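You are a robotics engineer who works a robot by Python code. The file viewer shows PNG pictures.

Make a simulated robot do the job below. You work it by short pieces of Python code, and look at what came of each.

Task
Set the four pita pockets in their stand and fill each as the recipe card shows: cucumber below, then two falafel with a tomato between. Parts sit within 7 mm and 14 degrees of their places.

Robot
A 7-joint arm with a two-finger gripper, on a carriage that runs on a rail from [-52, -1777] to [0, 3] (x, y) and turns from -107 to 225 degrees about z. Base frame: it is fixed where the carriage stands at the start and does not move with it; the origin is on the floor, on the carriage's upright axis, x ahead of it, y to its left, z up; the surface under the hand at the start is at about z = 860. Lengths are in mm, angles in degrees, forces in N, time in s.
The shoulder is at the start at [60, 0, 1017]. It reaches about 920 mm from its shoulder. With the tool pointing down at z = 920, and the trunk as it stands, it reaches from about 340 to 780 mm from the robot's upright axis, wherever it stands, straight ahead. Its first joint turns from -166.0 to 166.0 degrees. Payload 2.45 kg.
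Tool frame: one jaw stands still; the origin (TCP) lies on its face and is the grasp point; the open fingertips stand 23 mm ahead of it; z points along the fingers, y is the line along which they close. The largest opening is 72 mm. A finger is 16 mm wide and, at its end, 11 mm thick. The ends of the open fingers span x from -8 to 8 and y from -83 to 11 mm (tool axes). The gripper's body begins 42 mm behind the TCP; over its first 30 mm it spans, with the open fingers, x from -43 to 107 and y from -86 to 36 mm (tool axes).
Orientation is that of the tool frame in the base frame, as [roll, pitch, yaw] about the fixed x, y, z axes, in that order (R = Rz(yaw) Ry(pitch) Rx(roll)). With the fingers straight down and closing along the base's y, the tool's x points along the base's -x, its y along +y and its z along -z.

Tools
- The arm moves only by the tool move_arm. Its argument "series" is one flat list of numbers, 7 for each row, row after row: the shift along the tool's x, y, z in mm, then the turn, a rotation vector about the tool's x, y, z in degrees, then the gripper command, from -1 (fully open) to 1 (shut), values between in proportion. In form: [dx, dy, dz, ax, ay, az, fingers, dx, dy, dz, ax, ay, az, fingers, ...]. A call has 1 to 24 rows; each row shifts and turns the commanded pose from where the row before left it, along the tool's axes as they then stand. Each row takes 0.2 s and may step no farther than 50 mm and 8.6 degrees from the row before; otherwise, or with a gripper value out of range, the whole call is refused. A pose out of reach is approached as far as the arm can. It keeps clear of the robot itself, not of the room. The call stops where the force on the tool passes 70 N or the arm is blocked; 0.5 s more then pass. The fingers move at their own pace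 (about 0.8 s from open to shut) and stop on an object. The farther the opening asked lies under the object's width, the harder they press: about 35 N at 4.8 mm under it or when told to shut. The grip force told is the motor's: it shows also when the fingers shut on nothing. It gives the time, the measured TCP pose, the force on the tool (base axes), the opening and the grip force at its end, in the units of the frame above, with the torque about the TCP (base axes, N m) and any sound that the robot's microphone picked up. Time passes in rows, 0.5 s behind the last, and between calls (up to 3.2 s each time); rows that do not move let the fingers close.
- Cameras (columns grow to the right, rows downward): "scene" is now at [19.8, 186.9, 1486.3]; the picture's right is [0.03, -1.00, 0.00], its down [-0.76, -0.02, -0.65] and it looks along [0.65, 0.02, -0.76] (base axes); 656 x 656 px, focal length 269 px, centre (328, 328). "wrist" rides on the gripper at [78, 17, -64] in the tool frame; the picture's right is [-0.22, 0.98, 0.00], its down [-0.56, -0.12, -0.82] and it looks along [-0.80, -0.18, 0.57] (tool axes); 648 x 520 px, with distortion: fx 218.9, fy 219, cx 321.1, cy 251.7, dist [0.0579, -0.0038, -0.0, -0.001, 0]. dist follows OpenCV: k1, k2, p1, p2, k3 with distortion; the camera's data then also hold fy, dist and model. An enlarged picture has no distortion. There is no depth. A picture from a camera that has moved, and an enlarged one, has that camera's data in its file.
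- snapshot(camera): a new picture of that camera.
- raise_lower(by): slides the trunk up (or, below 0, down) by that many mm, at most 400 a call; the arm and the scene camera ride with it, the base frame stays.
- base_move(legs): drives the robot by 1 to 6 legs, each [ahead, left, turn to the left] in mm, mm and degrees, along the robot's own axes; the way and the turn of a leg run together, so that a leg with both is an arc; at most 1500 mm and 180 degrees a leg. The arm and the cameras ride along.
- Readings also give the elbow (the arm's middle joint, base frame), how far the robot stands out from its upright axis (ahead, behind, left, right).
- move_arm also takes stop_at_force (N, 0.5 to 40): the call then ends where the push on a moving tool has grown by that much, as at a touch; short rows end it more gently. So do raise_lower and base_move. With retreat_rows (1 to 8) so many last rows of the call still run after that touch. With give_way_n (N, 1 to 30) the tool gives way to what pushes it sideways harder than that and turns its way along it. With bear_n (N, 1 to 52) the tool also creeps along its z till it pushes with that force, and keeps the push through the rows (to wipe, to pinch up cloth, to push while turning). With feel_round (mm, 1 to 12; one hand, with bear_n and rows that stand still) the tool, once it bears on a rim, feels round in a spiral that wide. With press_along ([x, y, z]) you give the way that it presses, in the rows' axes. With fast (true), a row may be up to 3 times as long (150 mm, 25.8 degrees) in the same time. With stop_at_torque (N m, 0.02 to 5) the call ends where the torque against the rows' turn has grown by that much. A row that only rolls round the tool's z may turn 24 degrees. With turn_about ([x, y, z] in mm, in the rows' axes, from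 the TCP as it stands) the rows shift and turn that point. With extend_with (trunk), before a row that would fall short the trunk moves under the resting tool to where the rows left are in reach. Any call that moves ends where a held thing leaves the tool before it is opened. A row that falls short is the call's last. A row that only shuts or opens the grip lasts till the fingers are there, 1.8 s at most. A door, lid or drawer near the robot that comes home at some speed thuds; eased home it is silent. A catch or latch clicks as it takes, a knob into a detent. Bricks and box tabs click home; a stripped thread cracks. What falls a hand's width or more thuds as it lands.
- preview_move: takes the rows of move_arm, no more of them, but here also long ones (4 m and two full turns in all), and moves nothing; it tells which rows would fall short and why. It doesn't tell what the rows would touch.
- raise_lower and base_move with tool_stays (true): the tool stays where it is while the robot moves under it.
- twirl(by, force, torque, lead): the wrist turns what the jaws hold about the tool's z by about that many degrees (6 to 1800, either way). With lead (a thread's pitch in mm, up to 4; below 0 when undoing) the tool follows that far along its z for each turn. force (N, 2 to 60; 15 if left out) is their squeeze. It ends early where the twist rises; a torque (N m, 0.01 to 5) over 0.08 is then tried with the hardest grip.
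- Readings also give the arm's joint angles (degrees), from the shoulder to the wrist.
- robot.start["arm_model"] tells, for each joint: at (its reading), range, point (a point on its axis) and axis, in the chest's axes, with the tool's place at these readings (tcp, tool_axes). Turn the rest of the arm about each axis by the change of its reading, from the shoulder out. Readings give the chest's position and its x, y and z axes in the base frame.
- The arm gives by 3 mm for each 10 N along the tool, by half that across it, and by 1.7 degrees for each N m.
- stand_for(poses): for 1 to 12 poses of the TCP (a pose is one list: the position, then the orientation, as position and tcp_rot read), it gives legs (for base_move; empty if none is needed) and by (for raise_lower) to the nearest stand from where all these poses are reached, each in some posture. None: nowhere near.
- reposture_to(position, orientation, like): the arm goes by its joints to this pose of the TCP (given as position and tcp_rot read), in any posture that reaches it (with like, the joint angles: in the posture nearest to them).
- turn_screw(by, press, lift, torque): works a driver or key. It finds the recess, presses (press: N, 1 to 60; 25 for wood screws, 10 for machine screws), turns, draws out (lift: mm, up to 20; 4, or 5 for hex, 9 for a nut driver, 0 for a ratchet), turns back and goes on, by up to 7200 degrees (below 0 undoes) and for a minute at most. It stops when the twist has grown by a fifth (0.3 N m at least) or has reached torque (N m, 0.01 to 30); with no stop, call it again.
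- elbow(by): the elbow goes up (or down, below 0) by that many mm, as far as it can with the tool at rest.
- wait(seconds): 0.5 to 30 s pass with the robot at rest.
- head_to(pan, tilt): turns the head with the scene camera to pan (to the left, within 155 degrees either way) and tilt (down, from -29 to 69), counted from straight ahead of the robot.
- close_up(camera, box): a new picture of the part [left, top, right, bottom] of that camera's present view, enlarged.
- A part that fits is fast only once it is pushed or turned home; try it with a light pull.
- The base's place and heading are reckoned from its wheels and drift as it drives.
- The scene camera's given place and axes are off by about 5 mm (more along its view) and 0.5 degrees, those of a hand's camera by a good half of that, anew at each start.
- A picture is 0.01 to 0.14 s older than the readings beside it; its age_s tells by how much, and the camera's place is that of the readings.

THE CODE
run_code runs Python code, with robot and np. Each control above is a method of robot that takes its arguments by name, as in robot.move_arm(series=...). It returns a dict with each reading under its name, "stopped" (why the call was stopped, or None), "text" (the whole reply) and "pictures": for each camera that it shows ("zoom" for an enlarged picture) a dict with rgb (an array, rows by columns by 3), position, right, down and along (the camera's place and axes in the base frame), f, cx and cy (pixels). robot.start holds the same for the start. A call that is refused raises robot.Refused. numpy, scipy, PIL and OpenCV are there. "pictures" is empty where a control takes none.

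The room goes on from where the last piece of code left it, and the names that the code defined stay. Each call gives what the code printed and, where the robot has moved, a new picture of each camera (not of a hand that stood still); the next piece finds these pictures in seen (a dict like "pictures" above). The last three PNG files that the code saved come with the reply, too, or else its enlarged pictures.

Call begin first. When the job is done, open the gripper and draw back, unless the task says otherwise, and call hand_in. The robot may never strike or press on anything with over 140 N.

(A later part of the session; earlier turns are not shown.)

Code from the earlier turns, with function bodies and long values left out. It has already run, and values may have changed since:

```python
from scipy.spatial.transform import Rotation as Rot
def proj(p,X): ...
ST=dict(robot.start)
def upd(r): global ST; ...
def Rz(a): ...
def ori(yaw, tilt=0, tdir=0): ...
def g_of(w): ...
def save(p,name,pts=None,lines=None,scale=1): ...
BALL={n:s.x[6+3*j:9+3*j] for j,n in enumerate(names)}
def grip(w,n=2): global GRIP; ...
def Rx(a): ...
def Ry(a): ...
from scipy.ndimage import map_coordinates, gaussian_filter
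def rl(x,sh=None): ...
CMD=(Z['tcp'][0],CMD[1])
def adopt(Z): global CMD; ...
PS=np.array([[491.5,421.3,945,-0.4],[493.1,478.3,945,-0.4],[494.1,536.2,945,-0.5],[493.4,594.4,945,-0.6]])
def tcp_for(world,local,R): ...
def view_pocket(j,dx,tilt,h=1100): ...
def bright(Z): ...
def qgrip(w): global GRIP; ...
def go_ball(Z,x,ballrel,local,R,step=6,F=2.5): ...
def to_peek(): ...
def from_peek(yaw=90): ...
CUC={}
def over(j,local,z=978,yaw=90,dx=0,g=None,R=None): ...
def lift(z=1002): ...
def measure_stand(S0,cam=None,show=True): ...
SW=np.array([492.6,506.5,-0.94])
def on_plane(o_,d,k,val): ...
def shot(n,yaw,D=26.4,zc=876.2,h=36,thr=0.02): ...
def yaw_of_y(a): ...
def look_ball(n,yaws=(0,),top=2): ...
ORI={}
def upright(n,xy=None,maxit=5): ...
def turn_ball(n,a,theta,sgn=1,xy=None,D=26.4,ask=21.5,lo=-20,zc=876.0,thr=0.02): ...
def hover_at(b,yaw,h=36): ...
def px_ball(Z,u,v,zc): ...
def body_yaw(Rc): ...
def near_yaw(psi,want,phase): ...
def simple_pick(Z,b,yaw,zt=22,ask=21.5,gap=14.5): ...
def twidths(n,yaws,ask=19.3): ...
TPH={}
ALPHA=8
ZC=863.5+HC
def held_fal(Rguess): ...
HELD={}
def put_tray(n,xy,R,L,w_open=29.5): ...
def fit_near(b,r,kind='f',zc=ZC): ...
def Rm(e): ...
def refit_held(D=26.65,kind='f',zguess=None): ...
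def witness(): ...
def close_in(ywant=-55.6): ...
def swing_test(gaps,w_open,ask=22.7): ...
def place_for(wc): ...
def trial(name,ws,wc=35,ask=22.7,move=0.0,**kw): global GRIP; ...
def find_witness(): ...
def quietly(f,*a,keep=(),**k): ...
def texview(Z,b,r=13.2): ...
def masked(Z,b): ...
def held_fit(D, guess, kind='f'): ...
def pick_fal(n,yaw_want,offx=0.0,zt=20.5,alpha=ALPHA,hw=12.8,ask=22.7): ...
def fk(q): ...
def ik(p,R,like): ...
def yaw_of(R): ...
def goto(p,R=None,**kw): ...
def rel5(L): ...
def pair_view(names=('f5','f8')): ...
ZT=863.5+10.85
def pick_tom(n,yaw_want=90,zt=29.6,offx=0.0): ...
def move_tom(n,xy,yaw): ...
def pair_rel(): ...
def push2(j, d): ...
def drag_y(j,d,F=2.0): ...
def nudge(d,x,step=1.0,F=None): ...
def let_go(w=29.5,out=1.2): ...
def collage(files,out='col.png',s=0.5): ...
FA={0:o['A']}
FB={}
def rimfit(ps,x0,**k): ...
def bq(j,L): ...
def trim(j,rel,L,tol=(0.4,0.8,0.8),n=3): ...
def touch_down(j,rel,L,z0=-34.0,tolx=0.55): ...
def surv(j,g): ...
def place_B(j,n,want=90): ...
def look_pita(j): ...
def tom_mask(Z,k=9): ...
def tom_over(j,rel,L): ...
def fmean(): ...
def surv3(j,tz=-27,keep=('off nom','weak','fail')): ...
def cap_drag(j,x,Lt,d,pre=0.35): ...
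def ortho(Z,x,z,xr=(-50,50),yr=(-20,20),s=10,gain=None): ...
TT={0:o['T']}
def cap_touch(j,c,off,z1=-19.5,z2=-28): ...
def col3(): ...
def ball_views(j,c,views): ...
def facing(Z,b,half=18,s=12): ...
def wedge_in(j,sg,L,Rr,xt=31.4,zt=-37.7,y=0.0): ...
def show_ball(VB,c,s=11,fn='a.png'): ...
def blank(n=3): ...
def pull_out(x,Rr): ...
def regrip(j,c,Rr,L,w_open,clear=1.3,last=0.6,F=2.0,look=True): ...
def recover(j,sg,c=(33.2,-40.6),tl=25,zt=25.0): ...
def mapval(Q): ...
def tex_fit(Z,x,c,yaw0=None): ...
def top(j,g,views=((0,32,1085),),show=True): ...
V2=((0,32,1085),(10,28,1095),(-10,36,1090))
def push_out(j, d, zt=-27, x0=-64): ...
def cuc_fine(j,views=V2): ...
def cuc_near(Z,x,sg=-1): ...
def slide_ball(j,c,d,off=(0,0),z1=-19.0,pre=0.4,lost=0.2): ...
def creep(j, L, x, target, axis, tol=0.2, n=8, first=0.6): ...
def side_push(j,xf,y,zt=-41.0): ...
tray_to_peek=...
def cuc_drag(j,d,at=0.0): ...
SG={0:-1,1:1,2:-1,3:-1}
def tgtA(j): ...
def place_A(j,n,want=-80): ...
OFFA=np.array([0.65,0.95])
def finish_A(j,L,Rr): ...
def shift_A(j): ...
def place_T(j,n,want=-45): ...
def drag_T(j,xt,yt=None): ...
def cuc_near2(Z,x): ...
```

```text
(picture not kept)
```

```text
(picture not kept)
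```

```python
def rpy(R): return list(np.degrees(Rot.from_matrix(R).as_euler('xyz')))
for j in (1,2,3):
    for tl,ly in ((13,0),(13,4),(9,4),(6,4)):
        Rr=Rx(ly)@ori(-90+PS[j,3])@Rx(tl); L=np.array([0,-12.4,27.6]); ps=[]
        for c in ([22.5,0,-36.1],[22.5,0,25]):
            t=tcp_for(PS[j,:3]+c,L,Rr); ps.append([float(v) for v in list(t)+rpy(Rr)])
        s=robot.stand_for(poses=ps); print(j,tl,ly,Rr[:,2].round(2),s['text'][:170].replace('\n',' | '))
```

```text
1 13 0 [-0.22  0.01 -0.97] legs: [] | by: 0.0
1 13 4 [-0.22  0.08 -0.97] legs: [] | by: 0.0
1 9 4 [-0.16  0.08 -0.98] legs: [] | by: 0.0
1 6 4 [-0.1   0.07 -0.99] legs: [] | by: 0.0
2 13 0 [-0.22  0.02 -0.97] legs: None | by: None
2 13 4 [-0.22  0.08 -0.97] legs: None | by: None
2 9 4 [-0.16  0.08 -0.98] legs: None | by: None
2 6 4 [-0.1   0.08 -0.99] legs: None | by: None
3 13 0 [-0.22 -0.01 -0.97] legs: None | by: None
3 13 4 [-0.22  0.06 -0.97] legs: None | by: None
3 9 4 [-0.16  0.06 -0.99] legs: None | by: None
3 6 4 [-0.1   0.07 -0.99] legs: None | by: None
at 3572 s; pictures: scene, wrist
```

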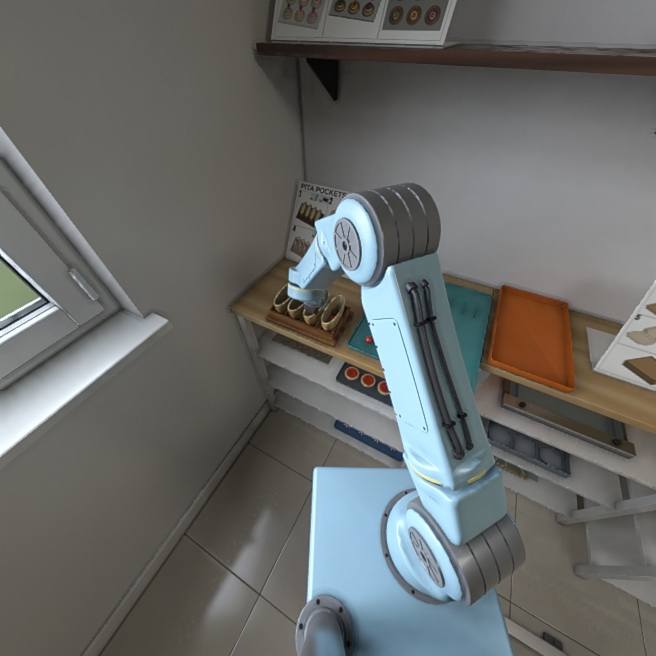

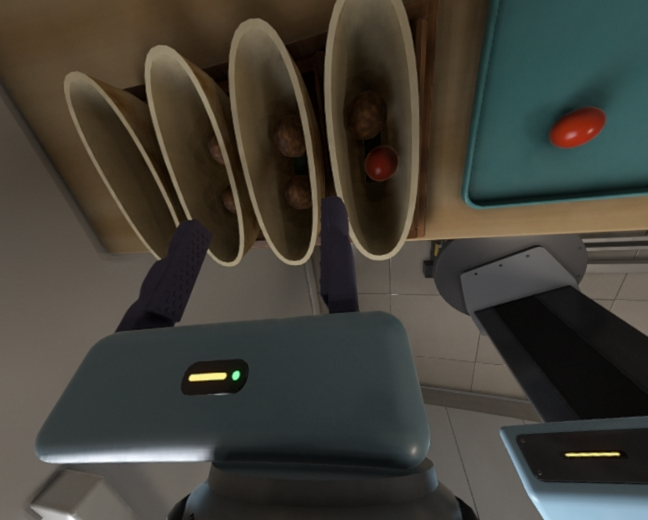

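```python
quietly(from_peek,90); j=0; Rr=ori(90+PS[j,3])@Rx(24); L=np.array([3.5,-11.2,24.3])
c=np.array([TT[0][0],TT[0][1]-0.2,-37.9])
Z,x,q=regrip(0,c,Rr,L,27,clear=1.5,last=0.6)
r=grip(19.8); assert r['grasp_force']>4
pull_out(x,Rr); quietly(goto,[540,330,1005],Rr,gain=0.15,quiet=True)
quietly(put_tray,'t3',(600,260),Rr,np.array([3.5,-r['width']/2,24.3])+Rr.T@np.array([0,0,ZC-ZT]),w_open=28) if False else None
print(BALL['t2'],BALL['f3']); LT3=np.array([3.5,-r['width']/2,24.6])
def put_tom(n,xy,R,L,w_open=28):
    quietly(put_tray,n,xy,R,np.array(L,float)+R.T@np.array([0,0,ZC-ZT]),w_open=w_open); BALL[n][2]=ZT
put_tom('t3',(620,100),Rr,LT3); blank()
```

```text
!! weak (149, 0.15259035443230531)
pre [-17.31  -6.08 -24.28]
mid False [0.5, 0.1, -0.4]
[-13.71  -6.63 -33.92]
in True seen [-10.37  -5.82 -36.37] reckoned [-13.34  -4.51 -36.53] [-0.1, 0.1, 0.3]
grip ask 19.8 -> 21.5 gf 12.6 F [-0.1, 0.2, 1.9] None
held 21.5 13.2
[575.22 257.79 874.4 ] [608.48 178.86 876.2 ]
at 3605 s; pictures: scene, wrist, z0.png, z1.png, z2.png
```

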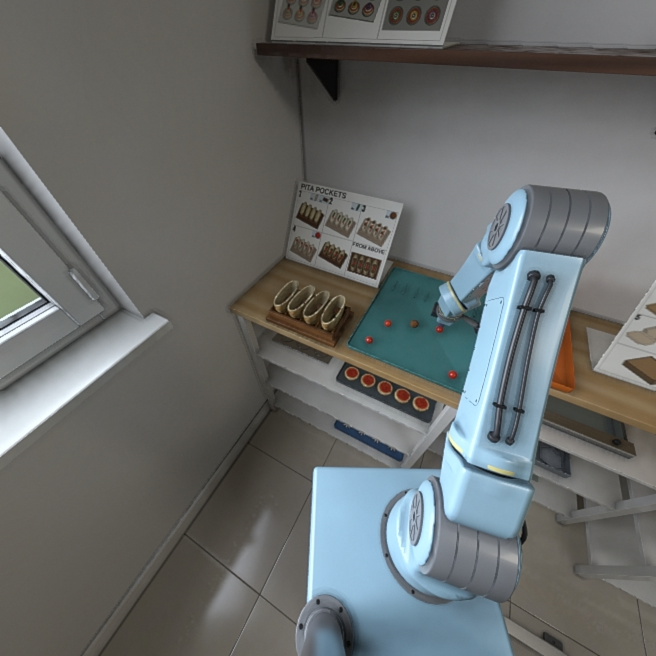

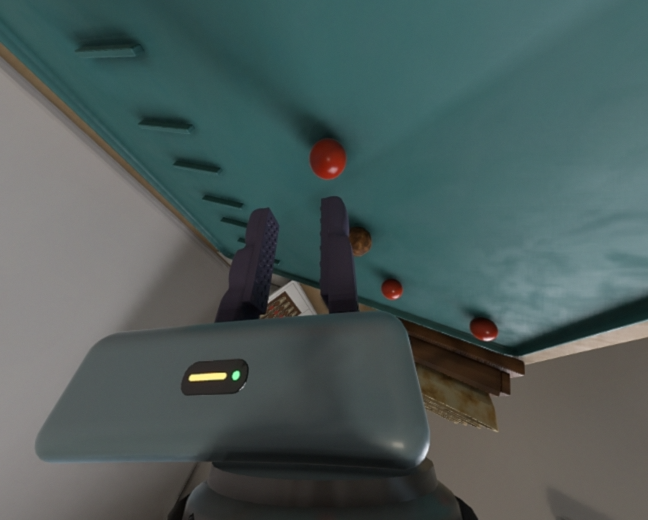

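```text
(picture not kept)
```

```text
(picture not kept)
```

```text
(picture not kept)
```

```python
def hullT(R=11.5):
    a=np.radians(np.arange(8)*45.); V=[]
    for r,z in ((1,0.25),(0.78,0.687),(0.33,1)):
        for s in (1,-1): V+= [[R*r*np.cos(t),R*r*np.sin(t),s*R*z] for t in a]
    return np.array(V)
HV=hullT()
def fit_tom(out):
    A=np.array(out); dirs=np.stack([-np.sin(np.radians(A[:,0])),np.cos(np.radians(A[:,0])),0*A[:,0]],1); res=[]
    for tl in (0,37,65,90):
        best=(9,0,0)
        for az in np.arange(0,180,1.5):
            V=HV@(Rz(az)@Ry(tl)@Rz(22.5)).T; w=np.ptp(V@dirs.T,axis=0); e=A[:,1]-w*0.8; best=min(best,(e.std(),az,e.mean()))
        res.append((round(best[0],2),tl,best[1],round(best[2],2)))
    print('   (rms, tilt, azimuth, offset)',[(float(a),b,float(c),float(d)) for a,b,c,d in sorted(res)]); return sorted(res)[0]
WD={}
YS=list(np.arange(-45,124,11.25))
for n in ('t3','t2','t1'):
    WD[n]=quietly(twidths,n,YS); print(n,[float(w[1]) for w in WD[n]],'corner',round(TPH[n],1)); fit_tom(WD[n])
blank()
```

```text
t3 [21.9, 21.3, 21.5, 21.6, 21.8, 21.3, 21.5, 21.3, 20.6, 20.9, 21.9, 22.4, 20.8, 20.9, 21.3, 22.2] corner -13.7
   (rms, tilt, azimuth, offset) [(0.35, 37, 97.5, 2.97), (0.42, 0, 142.5, 3.5), (0.48, 65, 39.0, 2.84), (0.66, 90, 61.5, 3.19)]
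t2 [21.6, 21.1, 20.3, 21.0, 21.9, 21.4, 20.8, 21.2, 21.5, 21.4, 20.5, 21.4, 21.7, 21.2, 20.4, 21.2] corner 0.5
   (rms, tilt, azimuth, offset) [(0.17, 0, 24.0, 3.25), (0.25, 37, 159.0, 2.69), (0.57, 65, 139.5, 2.56), (0.69, 90, 118.5, 2.91)]
t1 [22.3, 21.1, 21.4, 20.8, 20.7, 20.9, 20.7, 20.7, 20.6, 21.1, 21.4, 21.7, 22.0, 22.0, 22.1, 21.9] corner 1.0
   (rms, tilt, azimuth, offset) [(0.22, 90, 18.0, 3.09), (0.43, 65, 30.0, 2.73), (0.62, 37, 36.0, 2.86), (0.67, 0, 118.5, 3.38)]
at 3839 s; pictures: scene, wrist, z0.png, z1.png, z2.png
```

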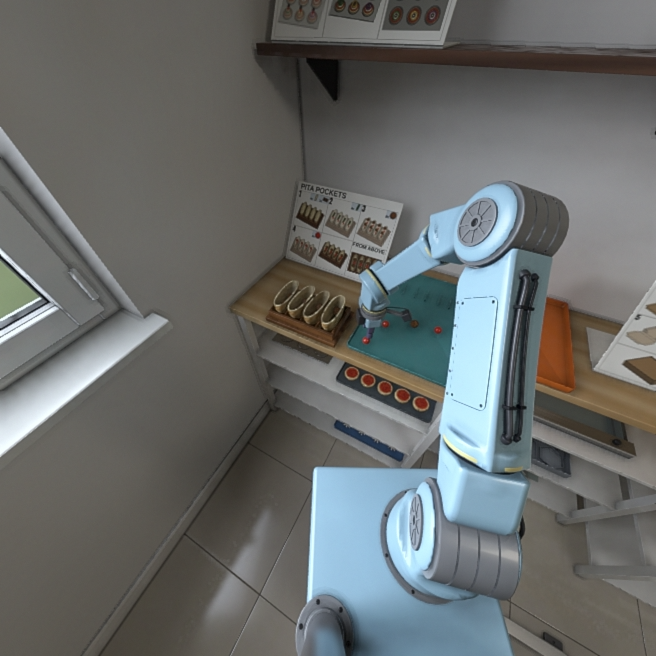

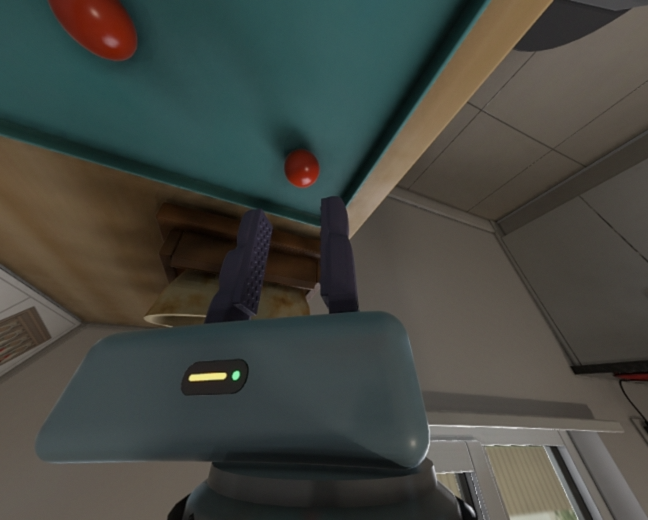

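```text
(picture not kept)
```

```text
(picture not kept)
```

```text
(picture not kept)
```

```python
def pick_tom2(n,yaw_want=90,zt=25.7,offx=0.0,tl=30,ask=19.8):
    p,Rc_=CMD
    if p[1]>380:
        goto([p[0],p[1],1005],Rc_,step=25,gain=0.15,quiet=True); goto([530,340,1010],Rc_,gain=0.15,quiet=True)
    yaw=near_yaw(TPH[n],yaw_want,0); R=ori(yaw)@Rx(tl); L=np.array([offx,-11.4,zt])
    Z,b=shot(n,yaw,23.0,ZT,thr=0.15); BALL[n]=b
    adopt(Z); t=tcp_for(b,L,R); goto(t+R[:,1]*4-R[:,2]*35,R,g=g_of(33),step=10,gain=0.1,quiet=True); goto(t+R[:,1]*4-R[:,2]*6,R,step=6,gain=0,stop_at_force=3,quiet=True)
    for it in range(6):
        Z,o_,d,X,q=held_fit(23.0,L+[0,-2,2],'t'); p,Rt_=Z['tcp']; b2=on_plane(p+Rt_@o_,Rt_@d,2,ZT); pre=0.3*(Rt_.T@(b2-p))+0.7*X; e=pre-L+[0,0.4,0]
        print('pre',pre,'size',X,'q %.2f'%q)
        if abs(e[1])<0.45 and abs(e[2])<0.45 and abs(e[0])<1.0 or it==5: break
        if it==0: e[1]+=1.2
        goto(CMD[0]+R@e,R,step=1,gain=0,stop_at_force=2.5,quiet=True)
    r=grip(ask); assert r['grasp_force']>4; w=r['width']
    p,_=CMD; goto(p+[0,0,12],R,step=4,gain=0.1,quiet=True); assert ST['grasp_force']>4; w=(w+ST['width'])/2
    Zh,o_,d,X,q=held_fit(23.0,L,'t'); print('HELD',n,'w',round(w,1),'gf',ST['grasp_force'],'L',X,'q %.2f'%q); save(bright(Zh),'h.png',scale=0.7)
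    goto(CMD[0]+[0,0,25],R,step=12,gain=0.1,quiet=True); return np.array([X[0],(X[1]-w/2)/2,X[2]])
LT=pick_tom2('t2',90,offx=2.5); print(LT,ST['joint angles'],ST['width'],ST['grasp_force']); blank(2)
```

```text
ball [566.86 265.42 874.35] D 23.04 q 0.011
pre [  0.79 -16.24  33.55] size [  0.89 -16.2   33.44] q 0.01
pre [  3.2  -11.85  24.62] size [  3.53 -11.73  24.25] q 0.01
pre [  2.43 -12.75  25.28] size [  2.66 -12.66  25.03] q 0.02
pre [  1.77 -11.58  25.91] size [  1.96 -11.51  25.7 ] q 0.01
grip ask 19.8 -> 21.7 gf 14.0 F [0.9, 0.2, 1.4] None
HELD t2 w 21.7 gf 14.6 L [  2.91 -10.78  25.58] q 0.01
[  2.91 -10.81  25.58] [-24.2, 42.8, -24.5, 114.4, -40.5, -0.3, -15.1] 21.7 14.0
at 3851 s; pictures: scene, wrist, h.png, z0.png, z1.png
```

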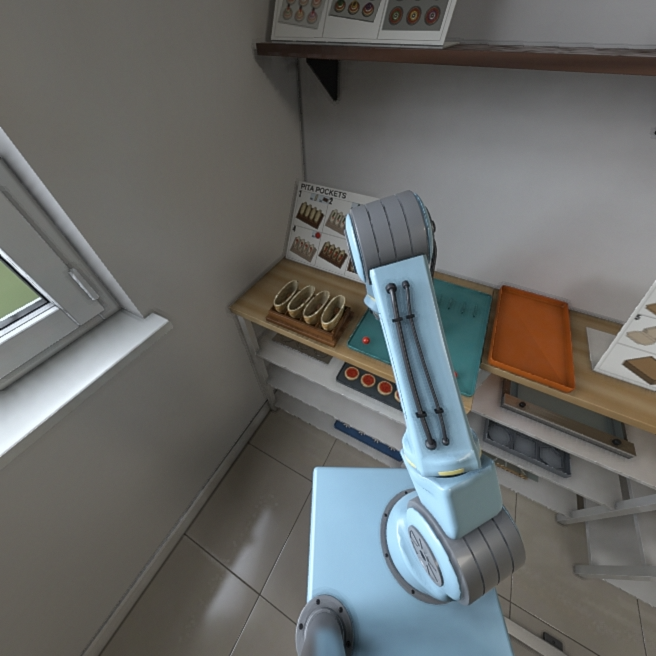

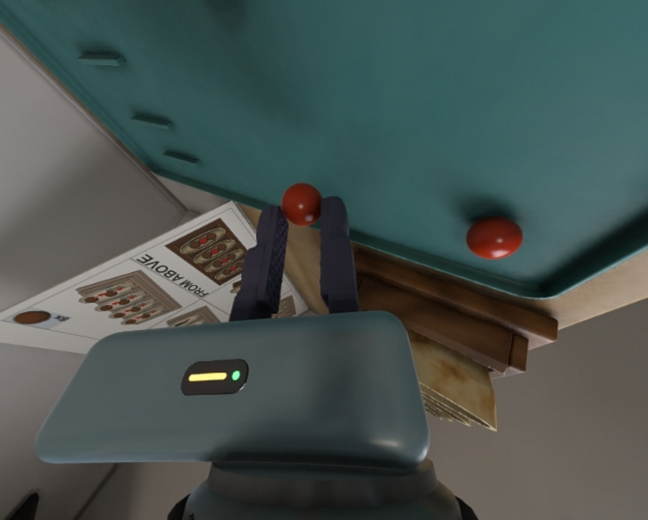

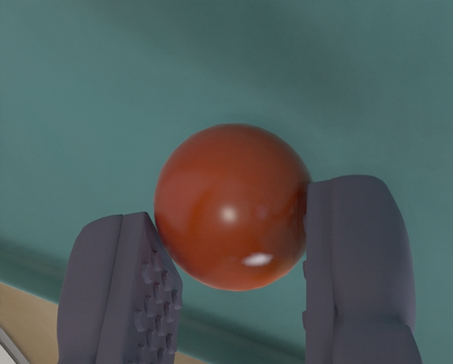

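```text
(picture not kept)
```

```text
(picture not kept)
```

```python
def T_down(j,L,dx=26.5,tl=30):
    s=SG[j]; Rr=ori(90+PS[j,3])@Rx(tl); rel=np.array([FA[j][0]-dx-0.3,s*4.6-0.3,-37.0]); p,Rc_=CMD; ax=Rz(PS[j,3]).T@Rr[:,2]
    if p[1]<380: quietly(goto,[p[0]+15,p[1],1005],Rc_,step=25,gain=0.15,quiet=True); quietly(goto,[520,380,1005],Rr,gain=0.15,quiet=True)
    Z,x=quietly(over,j,L,R=Rr,dx=rel[0]-6,z=982)
    r=quietly(go_ball,Z,x,[rel[0]-4,rel[1]*0.8,-14],L,Rr,step=6); assert not r['stopped']
    Z,x,q=trim(j,[rel[0]-3,rel[1],-25],L,tol=(0.7,0.7,1.5),n=2)
    Z,x,q=trim(j,[rel[0]-1.5,rel[1],-32.5],L,tol=(0.5,0.6,1.0),n=3)
    r=nudge(rel-q,x,step=0.6,F=1.6); Z,x,q=bq(j,L); print('down at',q,'want',rel,bool(r['stopped']),fmean(),ST['joint angles'])
    return Z,x,q,Rr,rel
quietly(goto,CMD[0]+[0,0,0],CMD[1],quiet=True)
Z,x,q,Rr,rel=T_down(0,LT); save(bright(Z),'a.png',lines=rl(x)); blank(2)
```

```text
at [ -8.02  -2.88 -16.05]
  at [ -8.86  -4.24 -24.75]
  at [ -7.5   -5.06 -24.62]
  at [ -7.49  -5.06 -24.62]
  at [ -7.29  -5.59 -31.18]
!! weak (148, 0.20729266474097297)
  at [ -7.26  -5.47 -32.7 ]
!! weak (149, 0.18143735490221818)
  at [ -6.5   -5.26 -32.61]
!! weak (139, 0.3111568904257163)
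down at [ -4.33  -4.04 -37.54] want [ -5.1  -4.9 -37. ] True [-0.2  0.2  0.6] [-38.6, 45.4, -17.8, 105.8, -49.0, 17.7, -0.5]
at 3866 s; pictures: scene, wrist, a.png, z0.png, z1.png
```

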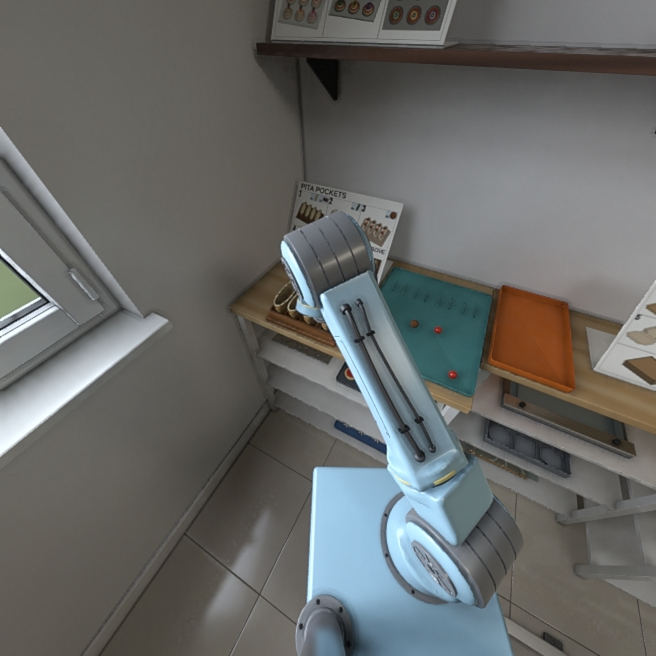

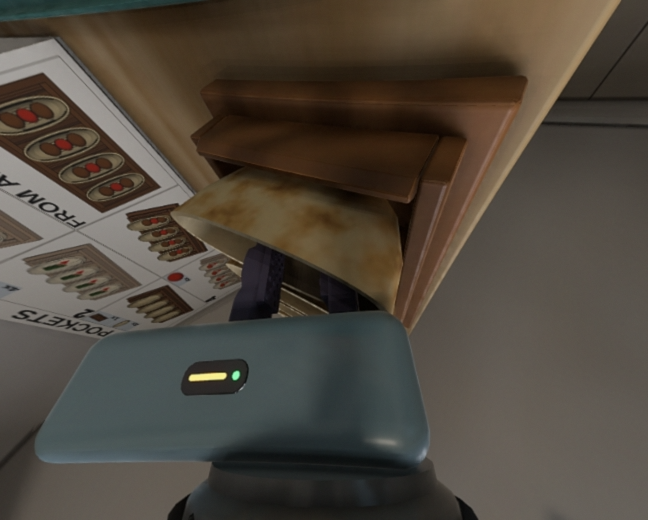

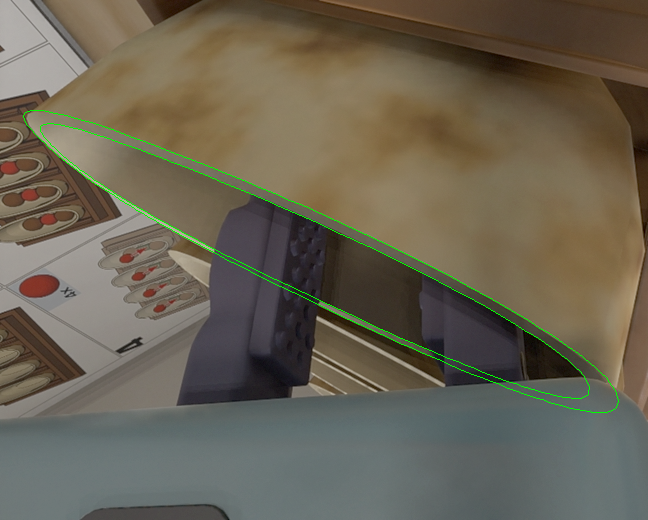

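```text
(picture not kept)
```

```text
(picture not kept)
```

```python
def T_go(j,x,Rr,up=1.1):
    ax=Rz(x[3]).T@Rr[:,2]; nudge([-0.2,0,up],x,step=0.4); qgrip(26)
    nudge(-ax*6+[-0.5,0,1],x,step=0.7); nudge(-ax*20+[4,0,6],x,step=4); quietly(lift); quietly(to_peek)
def report(j,g,view=V2[:1]):
    o=top(j,g,view); Z,x=quietly(view_pocket,j,*V2[0])
    if 'B' not in g: CUC[j][0]=cuc_near2(Z,x)+22.63
    nd=lambda k:abs(o[k][0]-o['T'][0])*0.924+abs(o[k][1]-o['T'][1])*0.383
    FA[j]=o['A']; TT[j]=o['T']
    if 'B' in g: FB[j]=o['B']
    print('   cucumber centre %.2f'%CUC[j][0],' '.join('%s rel %.2f'%(k,o[k][0]-CUC[j][0]) for k in o),'normal distance',[round(float(nd(k)),2) for k in o if k!='T']); return o
T_go(0,x,Rr)
o=report(0,{'A':FA[0],'T':(-4.5,-4.8)}); blank(2)
```

```text
pocket 0 A x 23.60 y 1.32 yaw -9 q 0.26 (sd 0.00)  T x -4.44 y -4.44 yaw 0 q 0.13 (sd 0.00)
   cucumber centre -0.37 A rel 23.97 T rel -4.07 normal distance [28.11]
at 3878 s; pictures: scene, wrist, top.png, z0.png, z1.png
```

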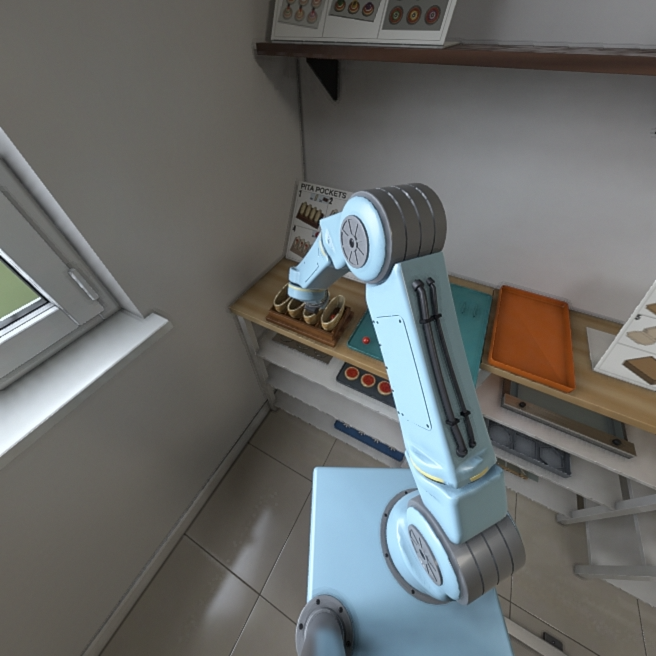

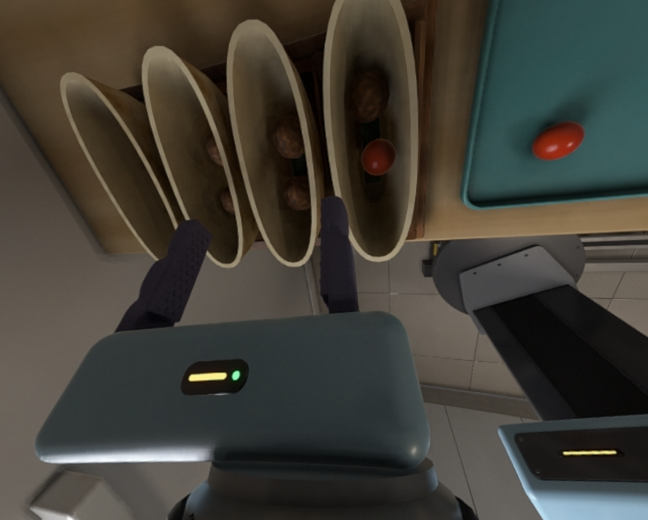

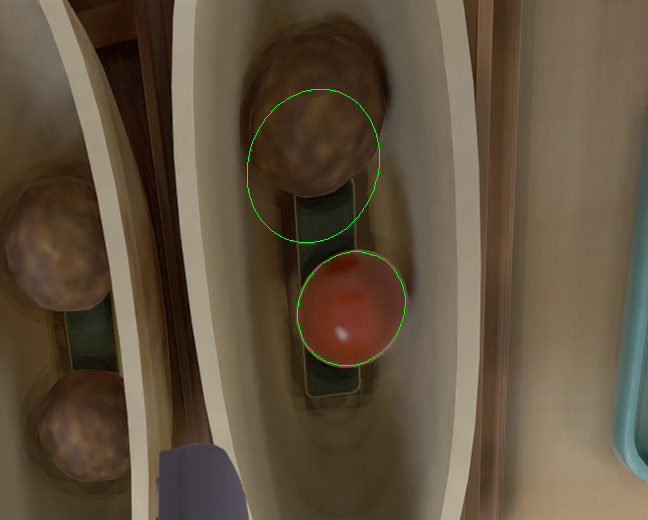

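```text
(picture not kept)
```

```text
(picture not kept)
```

```python
quietly(from_peek,0); j=0; Rr=ori(-90+PS[j,3]); L=np.array([-3.5,-11.0,24.5])
c=np.array([TT[0][0]+0.5,TT[0][1]+0.95,-37.9])
Z,x,q=regrip(0,c,Rr,L,26.5,clear=1.2,last=0.6); assert q[2]<-36.5
r=grip(19.8); assert r['grasp_force']>4; pull_out(x,Rr); quietly(goto,[540,330,1005],Rr,gain=0.15,quiet=True)
put_tom('t2',(560,270),ori(-45),[-3.5,-r['width']/2,24.5]); TPH['t2']=0.0
p,Rc_=CMD; quietly(goto,[p[0],p[1],1005],Rc_,step=25,gain=0.15,quiet=True); quietly(goto,[520,350,1010],ori(90),gain=0.15,quiet=True)
res=recover(0,1,c=(33.5,-40.4)); blank()
if res:
    Rr,L=res; quietly(put_tray,'f7',(650,30),Rr,L,w_open=30)
    vs,Rb=look_ball('f7',(90,),top=1); quietly(upright,'f7',keep=('==',)); print(ORI['f7'][:,2],BALL['f7'])
    tray_to_peek(); e=cuc_fine(0,V2[:1]); S,off=measure_stand(SW,cam=[SW[0]+12,SW[1]+5,1200]); blank()
```

```text
pre [ -2.92  -3.95 -23.02]
mid False [0.1, -1.2, -0.2]
[ -3.23  -2.16 -33.2 ]
in False seen [ -2.64  -3.16 -37.89] reckoned [ -2.85  -4.82 -37.6 ] [-0.2, 1.0, 0.5]
grip ask 19.8 -> 21.8 gf 16.1 F [-0.5, 0.3, -0.4] None
held 21.8 16.2
pre [ 27.29   0.57 -26.4 ]
mid False [-0.2, -0.1, 0.0]
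in True seen [ 33.4   -0.41 -39.46] reckoned [ 30.36   1.34 -39.44] [-0.4, -0.5, 0.3]
grip ask 22.2 -> 24.7 gf 20.9 F [0.2, 0.6, 0.3] None
held 24.7 20.9
ball [659.15  25.07 876.2 ] D 26.69 q 0.01
   corr 0.79 overlap 0.53 pole [ 0.99 -0.13 -0.01] tilt 90 yaw -108
== f7 lat 0 turn 26
== f7 lat -26 turn 28
== f7 lat -53 turn 35
[ 0.01 -0.01  1.  ] [658.41  26.68 876.2 ]
cucumber ends [[-23.85, 21.45]] centre -1.20
stand [493.58 507.93  -1.03   1.02] res 0.4 match [0.59 0.82 0.66 0.56 0.95 0.84]
[[ 1.33 -0.52  2.17]
 [-1.36  0.23 -2.11]
 [-0.38 -0.91 -3.04]
 [-1.25 -0.82  2.86]]
at 4024 s; pictures: scene, wrist, z0.png, z1.png, z2.png
```

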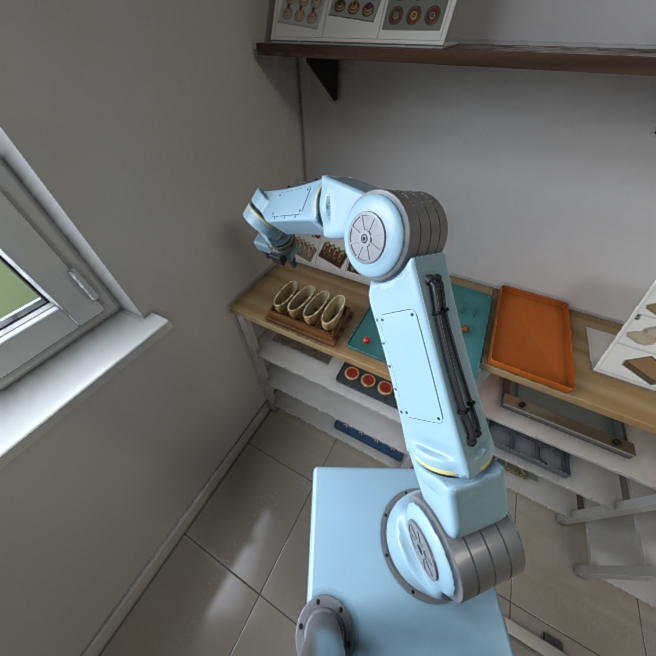

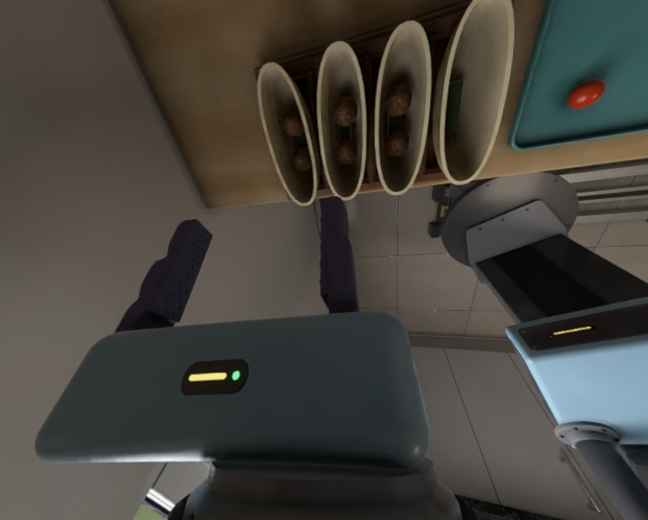

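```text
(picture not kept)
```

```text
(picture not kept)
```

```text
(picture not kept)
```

```python
for it in range(4):
    e_=0.0-CUC[0][0]
    if abs(e_)<0.35: break
    cuc_drag(0,e_+np.sign(e_)*0.9); e=cuc_fine(0,V2[:1])
S,off=quietly(measure_stand,SW,cam=[SW[0]+12,SW[1]+5,1200]); print(off[0])
for it in range(2):
    if off[0,0]<0.55: break
    quietly(from_peek,90); PSb=PS[0].copy(); quietly(push2,0,-(off[0,0]+0.2)); PS[0]=PSb+[-1,0,0,0]
    quietly(to_peek); e=cuc_fine(0,V2[:1]); S,off=quietly(measure_stand,SW,cam=[SW[0]+12,SW[1]+5,1200]); print(off[0])
blank()
```

```text
cucumber ends [[-22.75, 22.5]] centre -0.12
[ 1.31 -0.54  2.19]
cucumber ends [[-22.7, 22.5]] centre -0.10
[ 0.57 -0.41  1.95]
cucumber ends [[-22.75, 22.5]] centre -0.12
[-0.5  -0.46  2.59]
at 4085 s; pictures: scene, wrist, z0.png, z1.png, z2.png
```

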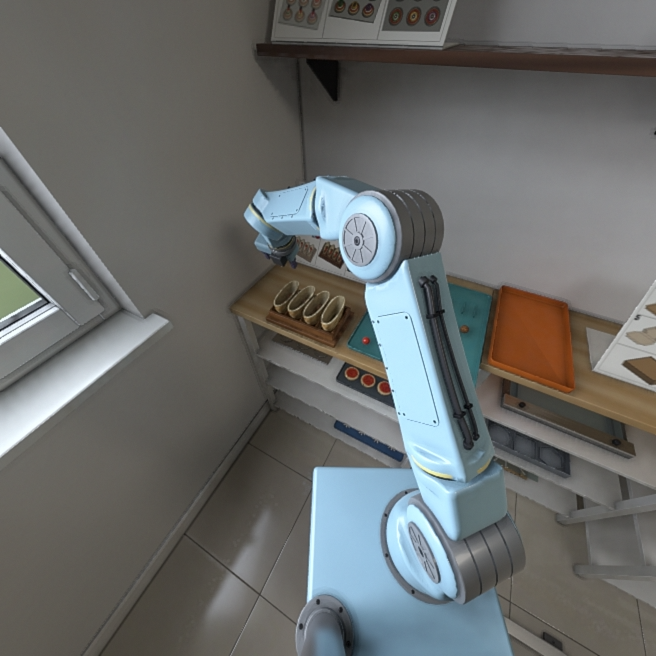

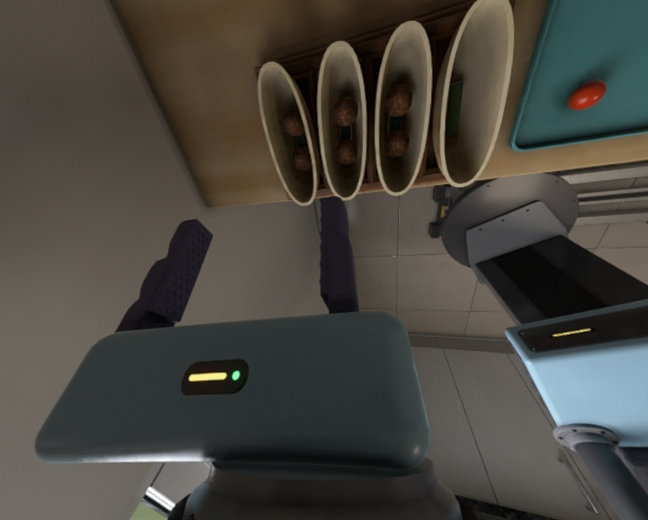

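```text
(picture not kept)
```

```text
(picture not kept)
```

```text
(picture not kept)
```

```python
def T_first(j,n,want=-45):
    s=SG[j]; quietly(from_peek,0)
    X=quietly(pick_tom,n,want,zt=25.7,offx=s*3.5,keep=('HELD',)); L=np.array([X[0],-ST['width']/2,X[2]]); assert ST['width']>21.0
    Rr=ori(-90+PS[j,3]); rel=np.array([CUC[j][0]+0.7,s*5.1+0.95]); p,Rc_=CMD
    quietly(goto,[p[0],p[1],1005],Rc_,step=25,gain=0.15,quiet=True); quietly(goto,[510,350,1005],Rr,gain=0.15,quiet=True)
    Z,x=quietly(over,j,L,R=Rr,dx=rel[0],z=980)
    r=quietly(go_ball,Z,x,[rel[0],rel[1]*0.7,-20],L,Rr,step=6); assert not r['stopped']
    Z,x,q=quietly(trim,j,[rel[0],rel[1]*0.9,-31],L,tol=(0.6,0.7,1.5),n=2)
    for k in range(4):
        Z,x,q=quietly(trim,j,[rel[0],rel[1],-36.2],L,tol=(0.3,0.45,0.7),n=4)
        for m in range(3):
            r=nudge([0,0,-3.5],x,step=0.6,F=1.5); Z,x,q=bq(j,L)
            if r['stopped'] and q[2]<-37.2: break
        print('touch',q,'want',rel)
        if abs(q[0]-rel[0])<0.4 and abs(q[1]-rel[1])<0.6: break
        if k<3: nudge([0,0,1.6],x)
    let_go(26,0.8); quietly(to_peek)
    o=top(j,{'T':(0,s*5)},V2[:2]); TT[j]=o['T']; Z,x=quietly(view_pocket,j,*V2[0]); CUC[j][0]=cuc_near2(Z,x)+22.63; print('cucumber centre %.2f'%CUC[j][0],'T rel %.2f'%(TT[j][0]-CUC[j][0]))
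T_first(0,'t2'); blank(2)
```

```text
HELD t2 w 21.5 gf 13.1 L [ -4.   -10.77  25.06] q 0.05
touch [  1.39  -4.31 -37.42] want [ 0.58 -4.15]
touch [  1.29  -4.33 -37.44] want [ 0.58 -4.15]
touch [  0.66  -4.54 -37.32] want [ 0.58 -4.15]
pocket 0 T x -0.55 y -5.52 yaw 0 q 0.18 (sd 0.06)
cucumber centre -0.27 T rel -0.28
at 4138 s; pictures: scene, wrist, top.png, z0.png, z1.png
```

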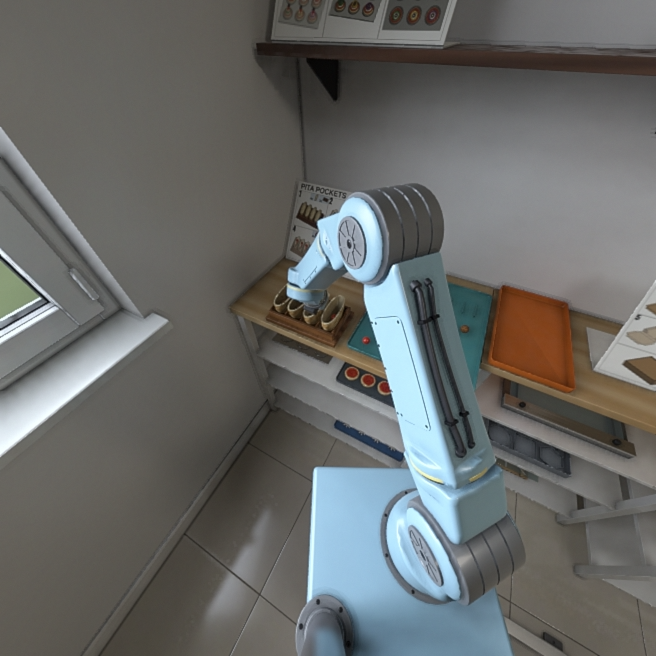

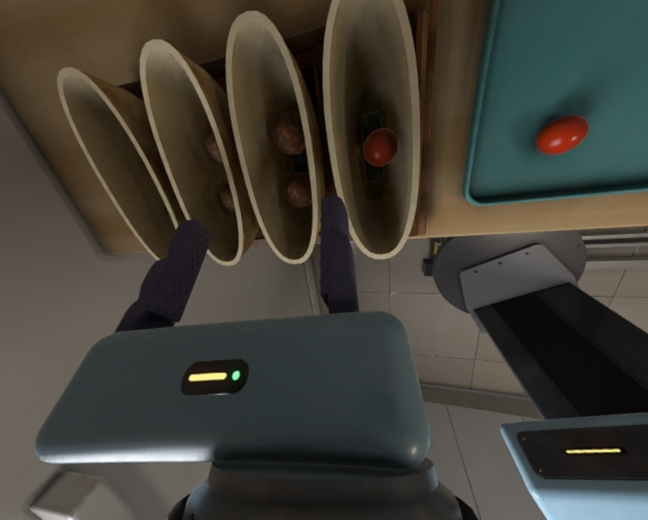

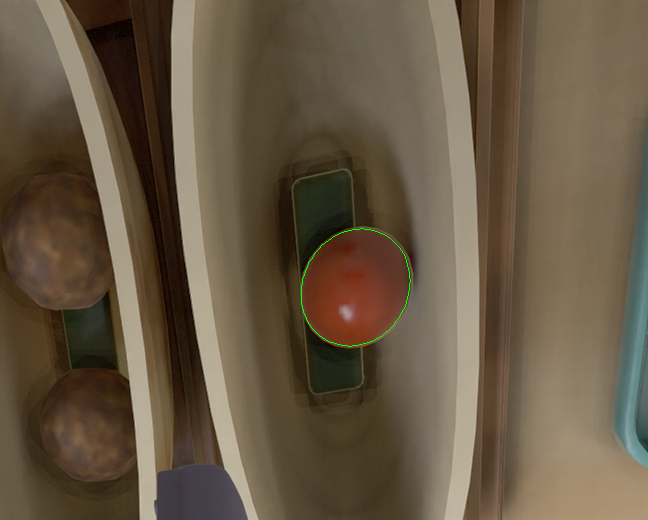

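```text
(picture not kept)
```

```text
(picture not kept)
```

```python
def pick_tilt(n,offx,want=90,zt=29.0,tl=13):
    L=quietly(pick_fal,n,want,offx=offx,zt=zt,alpha=-tl,hw=12.3,ask=21.3,keep=('HELD',))
    w0=ST['width']; p=CMD[0]; quietly(goto,p+[0,0,-20],CMD[1],step=20,gain=0,quiet=True); quietly(goto,p,CMD[1],step=20,gain=0,quiet=True); upd(robot.wait(seconds=3))
    Zh,o_,d,X,qq=held_fit(26.65,L); print('after a jog',X,'q %.2f'%qq,ST['width'],ST['grasp_force']); return L
quietly(from_peek,90)
LH=pick_tilt('f3',-2.6); blank(2)
```

```text
HELD f3 w 23.2 gf 12.9 L [ -2.98 -11.95  28.71] z est [28.6 28.7] q 0.11 corr 0.63 lean x,y [-1.  0.] corner off 0.3
after a jog [ -2.53 -11.76  28.31] q 0.01 23.2 13.7
at 4158 s; pictures: scene, wrist, h.png, z0.png, z1.png
```

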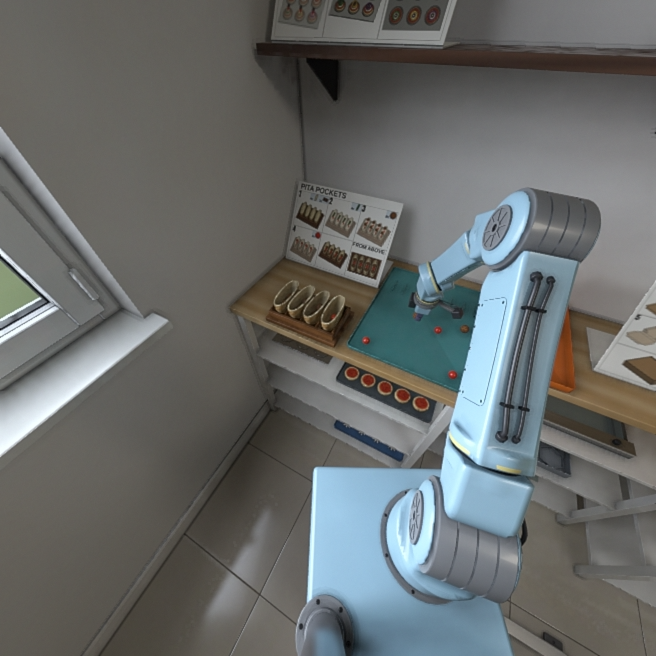

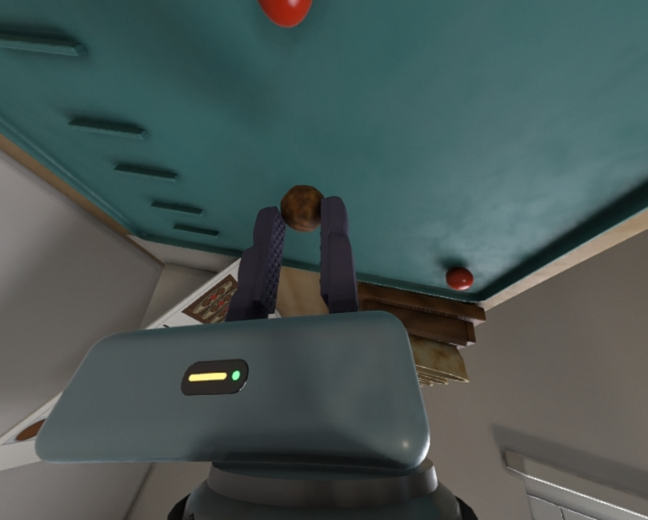

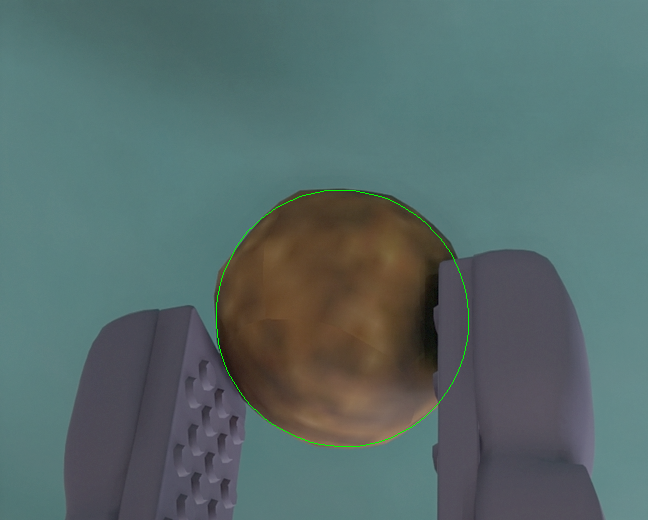

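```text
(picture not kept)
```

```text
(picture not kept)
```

```python
def F_down(j,sg,L,xf,yf,tl=13,cy=0.0):
    # xf,yf: where the ball is to end (top-view coordinates)
    Rr=ori(-90*sg+PS[j,3]-cy)@Rx(tl); rel=np.array([xf+sg*1.03,yf+(0.95 if sg>0 else -0.4)]); p,Rc_=CMD
    if p[1]<380: quietly(goto,[p[0],p[1],1005],Rc_,step=20,gain=0.15,quiet=True); quietly(goto,[510,360,1005],Rr,step=25,astep=5,gain=0.15,quiet=True)
    Z,x=quietly(over,j,L,R=Rr,dx=rel[0]+sg*1.5,z=985); assert ST['grasp_force']>6
    r=quietly(go_ball,Z,x,[rel[0]+sg*1.5,rel[1],-12],L,Rr,step=6); assert not r['stopped']
    Z,x,q=quietly(trim,j,[rel[0]+sg*1.0,rel[1],-22],L,tol=(0.5,0.6,1.5),n=2); print('at',q)
    Z,x,q=quietly(trim,j,[rel[0]+sg*0.3,rel[1],-28.5],L,tol=(0.4,0.6,1.0),n=3); print('at',q)
    Z,x,q=quietly(trim,j,[rel[0],rel[1],-32.5],L,tol=(0.35,0.7,0.8),n=3); print('at',q)
    for m in range(3):
        r=nudge([0,0,-37.3-q[2]],x,step=0.35,F=1.5); Z,x,q=bq(j,L); print('touch',bool(r['stopped']),q,'want',rel,fmean())
        if q[2]<-34.0: break
    return Z,x,q,Rr,rel
LH=np.array([-2.6,-11.75,28.4])
Z,x,q,Rr,rel=F_down(0,-1,LH,CUC[0][0]-21.65,2.5,cy=HELD['cy']); print(ST['width'],ST['grasp_force']); save(bright(Z),'a.png',lines=rl(x),scale=0.8); blank(2)
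```

```text
at [-24.48   2.72 -21.74]
at [-22.87   2.05 -28.6 ]
at [-23.27   1.97 -32.51]
touch True [-23.47   2.18 -35.4 ] want [-22.95   2.1 ] [-0.1 -0.3  0.5]
23.2 12.8
at 4175 s; pictures: scene, wrist, a.png, z0.png, z1.png
```

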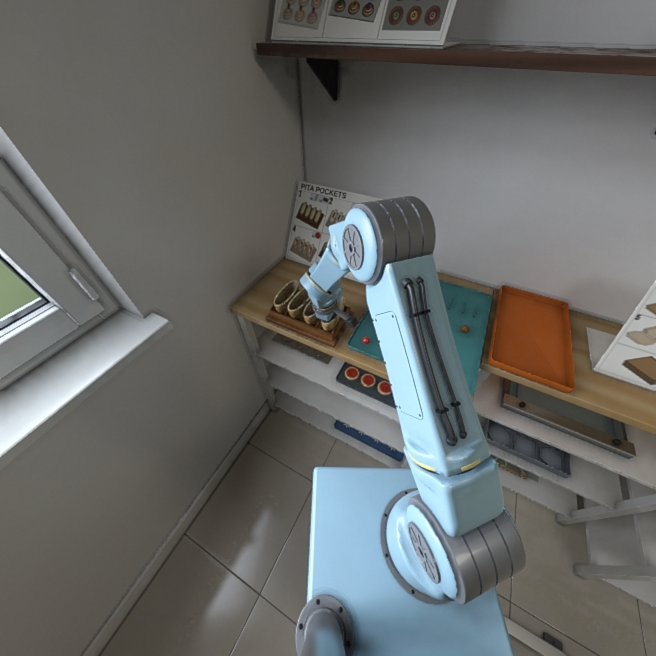

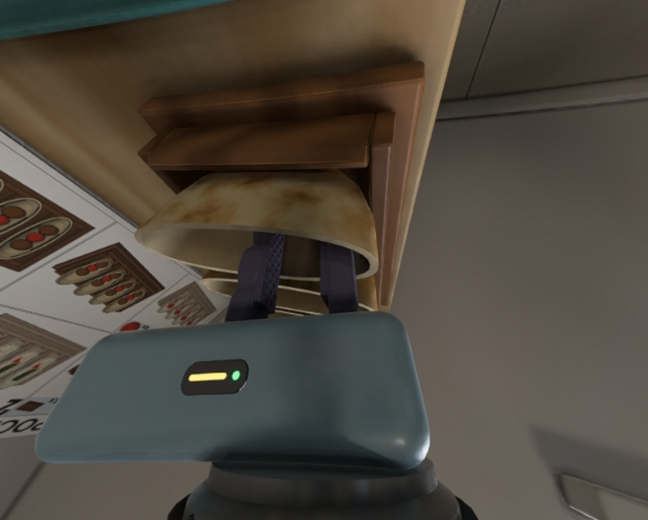

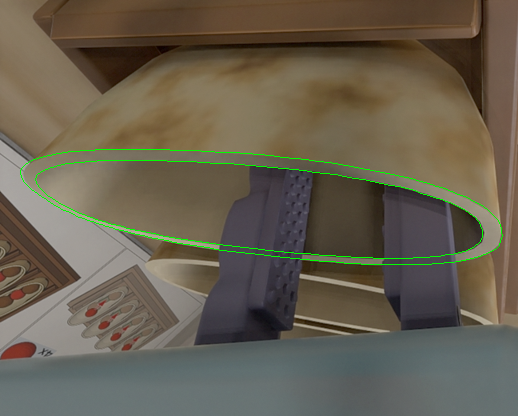

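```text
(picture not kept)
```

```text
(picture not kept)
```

```python
def F_go(j,sg,L,x,q,Rr,rel):
    zt=q[2]; nudge([0,0,0.6],x,step=0.3)
    for it in range(5):
        Z,x,q=bq(j,L); e=np.array([rel[0]-q[0],0,zt+1.15-q[2]]); print('  at',q)
        if abs(e[0])<0.3 and -0.5<e[2]<0.35: break
        nudge(e*0.75,x,step=0.25)
    assert q[2]>zt+0.6 and abs(q[0]-rel[0])<0.7
    qgrip(28); upd(robot.wait(seconds=0.5)); Z,x,q=bq(j,L); print('released at',q)
    for it in range(3):
        e=(q[0]-rel[0])*sg
        if e<0.25: break
        nudge([-sg*min(e,0.4),0,0],x,step=0.2); Z,x,q=bq(j,L); print('  pad in',q)
    ax=Rz(x[3]).T@Rr[:,2]; nudge(-ax*6+[sg*0.3,0,0],x,step=0.4); nudge(-ax*22-[sg*3,0,0],x,step=3); quietly(lift); quietly(to_peek); return q
qr=F_go(0,-1,LH,x,q,Rr,rel)
o=top(0,{'T':TT[0],'B':(-22,2.5)},V2[:2]); TT[0]=o['T']; FB[0]=o['B']
Z,x=quietly(view_pocket,0,*V2[0]); print('far end',cuc_near(Z,x,1) if False else None); blank(2)
```

```text
at [-23.45   2.2  -35.4 ]
  at [-23.53   2.21 -34.75]
  at [-23.48   2.19 -34.42]
  at [-22.23   1.79 -33.74]
  at [-22.23   1.45 -34.53]
Traceback (most recent call last):
  File "code270", line 14, in <module>
    qr=F_go(0,-1,LH,x,q,Rr,rel)
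  File "code270", line 7, in F_go
    assert q[2]>zt+0.6 and abs(q[0]-rel[0])<0.7
           ^^^^^^^^^^^^^^^^^^^^^^^^^^^^^^^^^^^^
AssertionError
at 4180 s; pictures: scene, wrist, 6585_zoom.png, 6588_zoom.png, 6591_zoom.png
```

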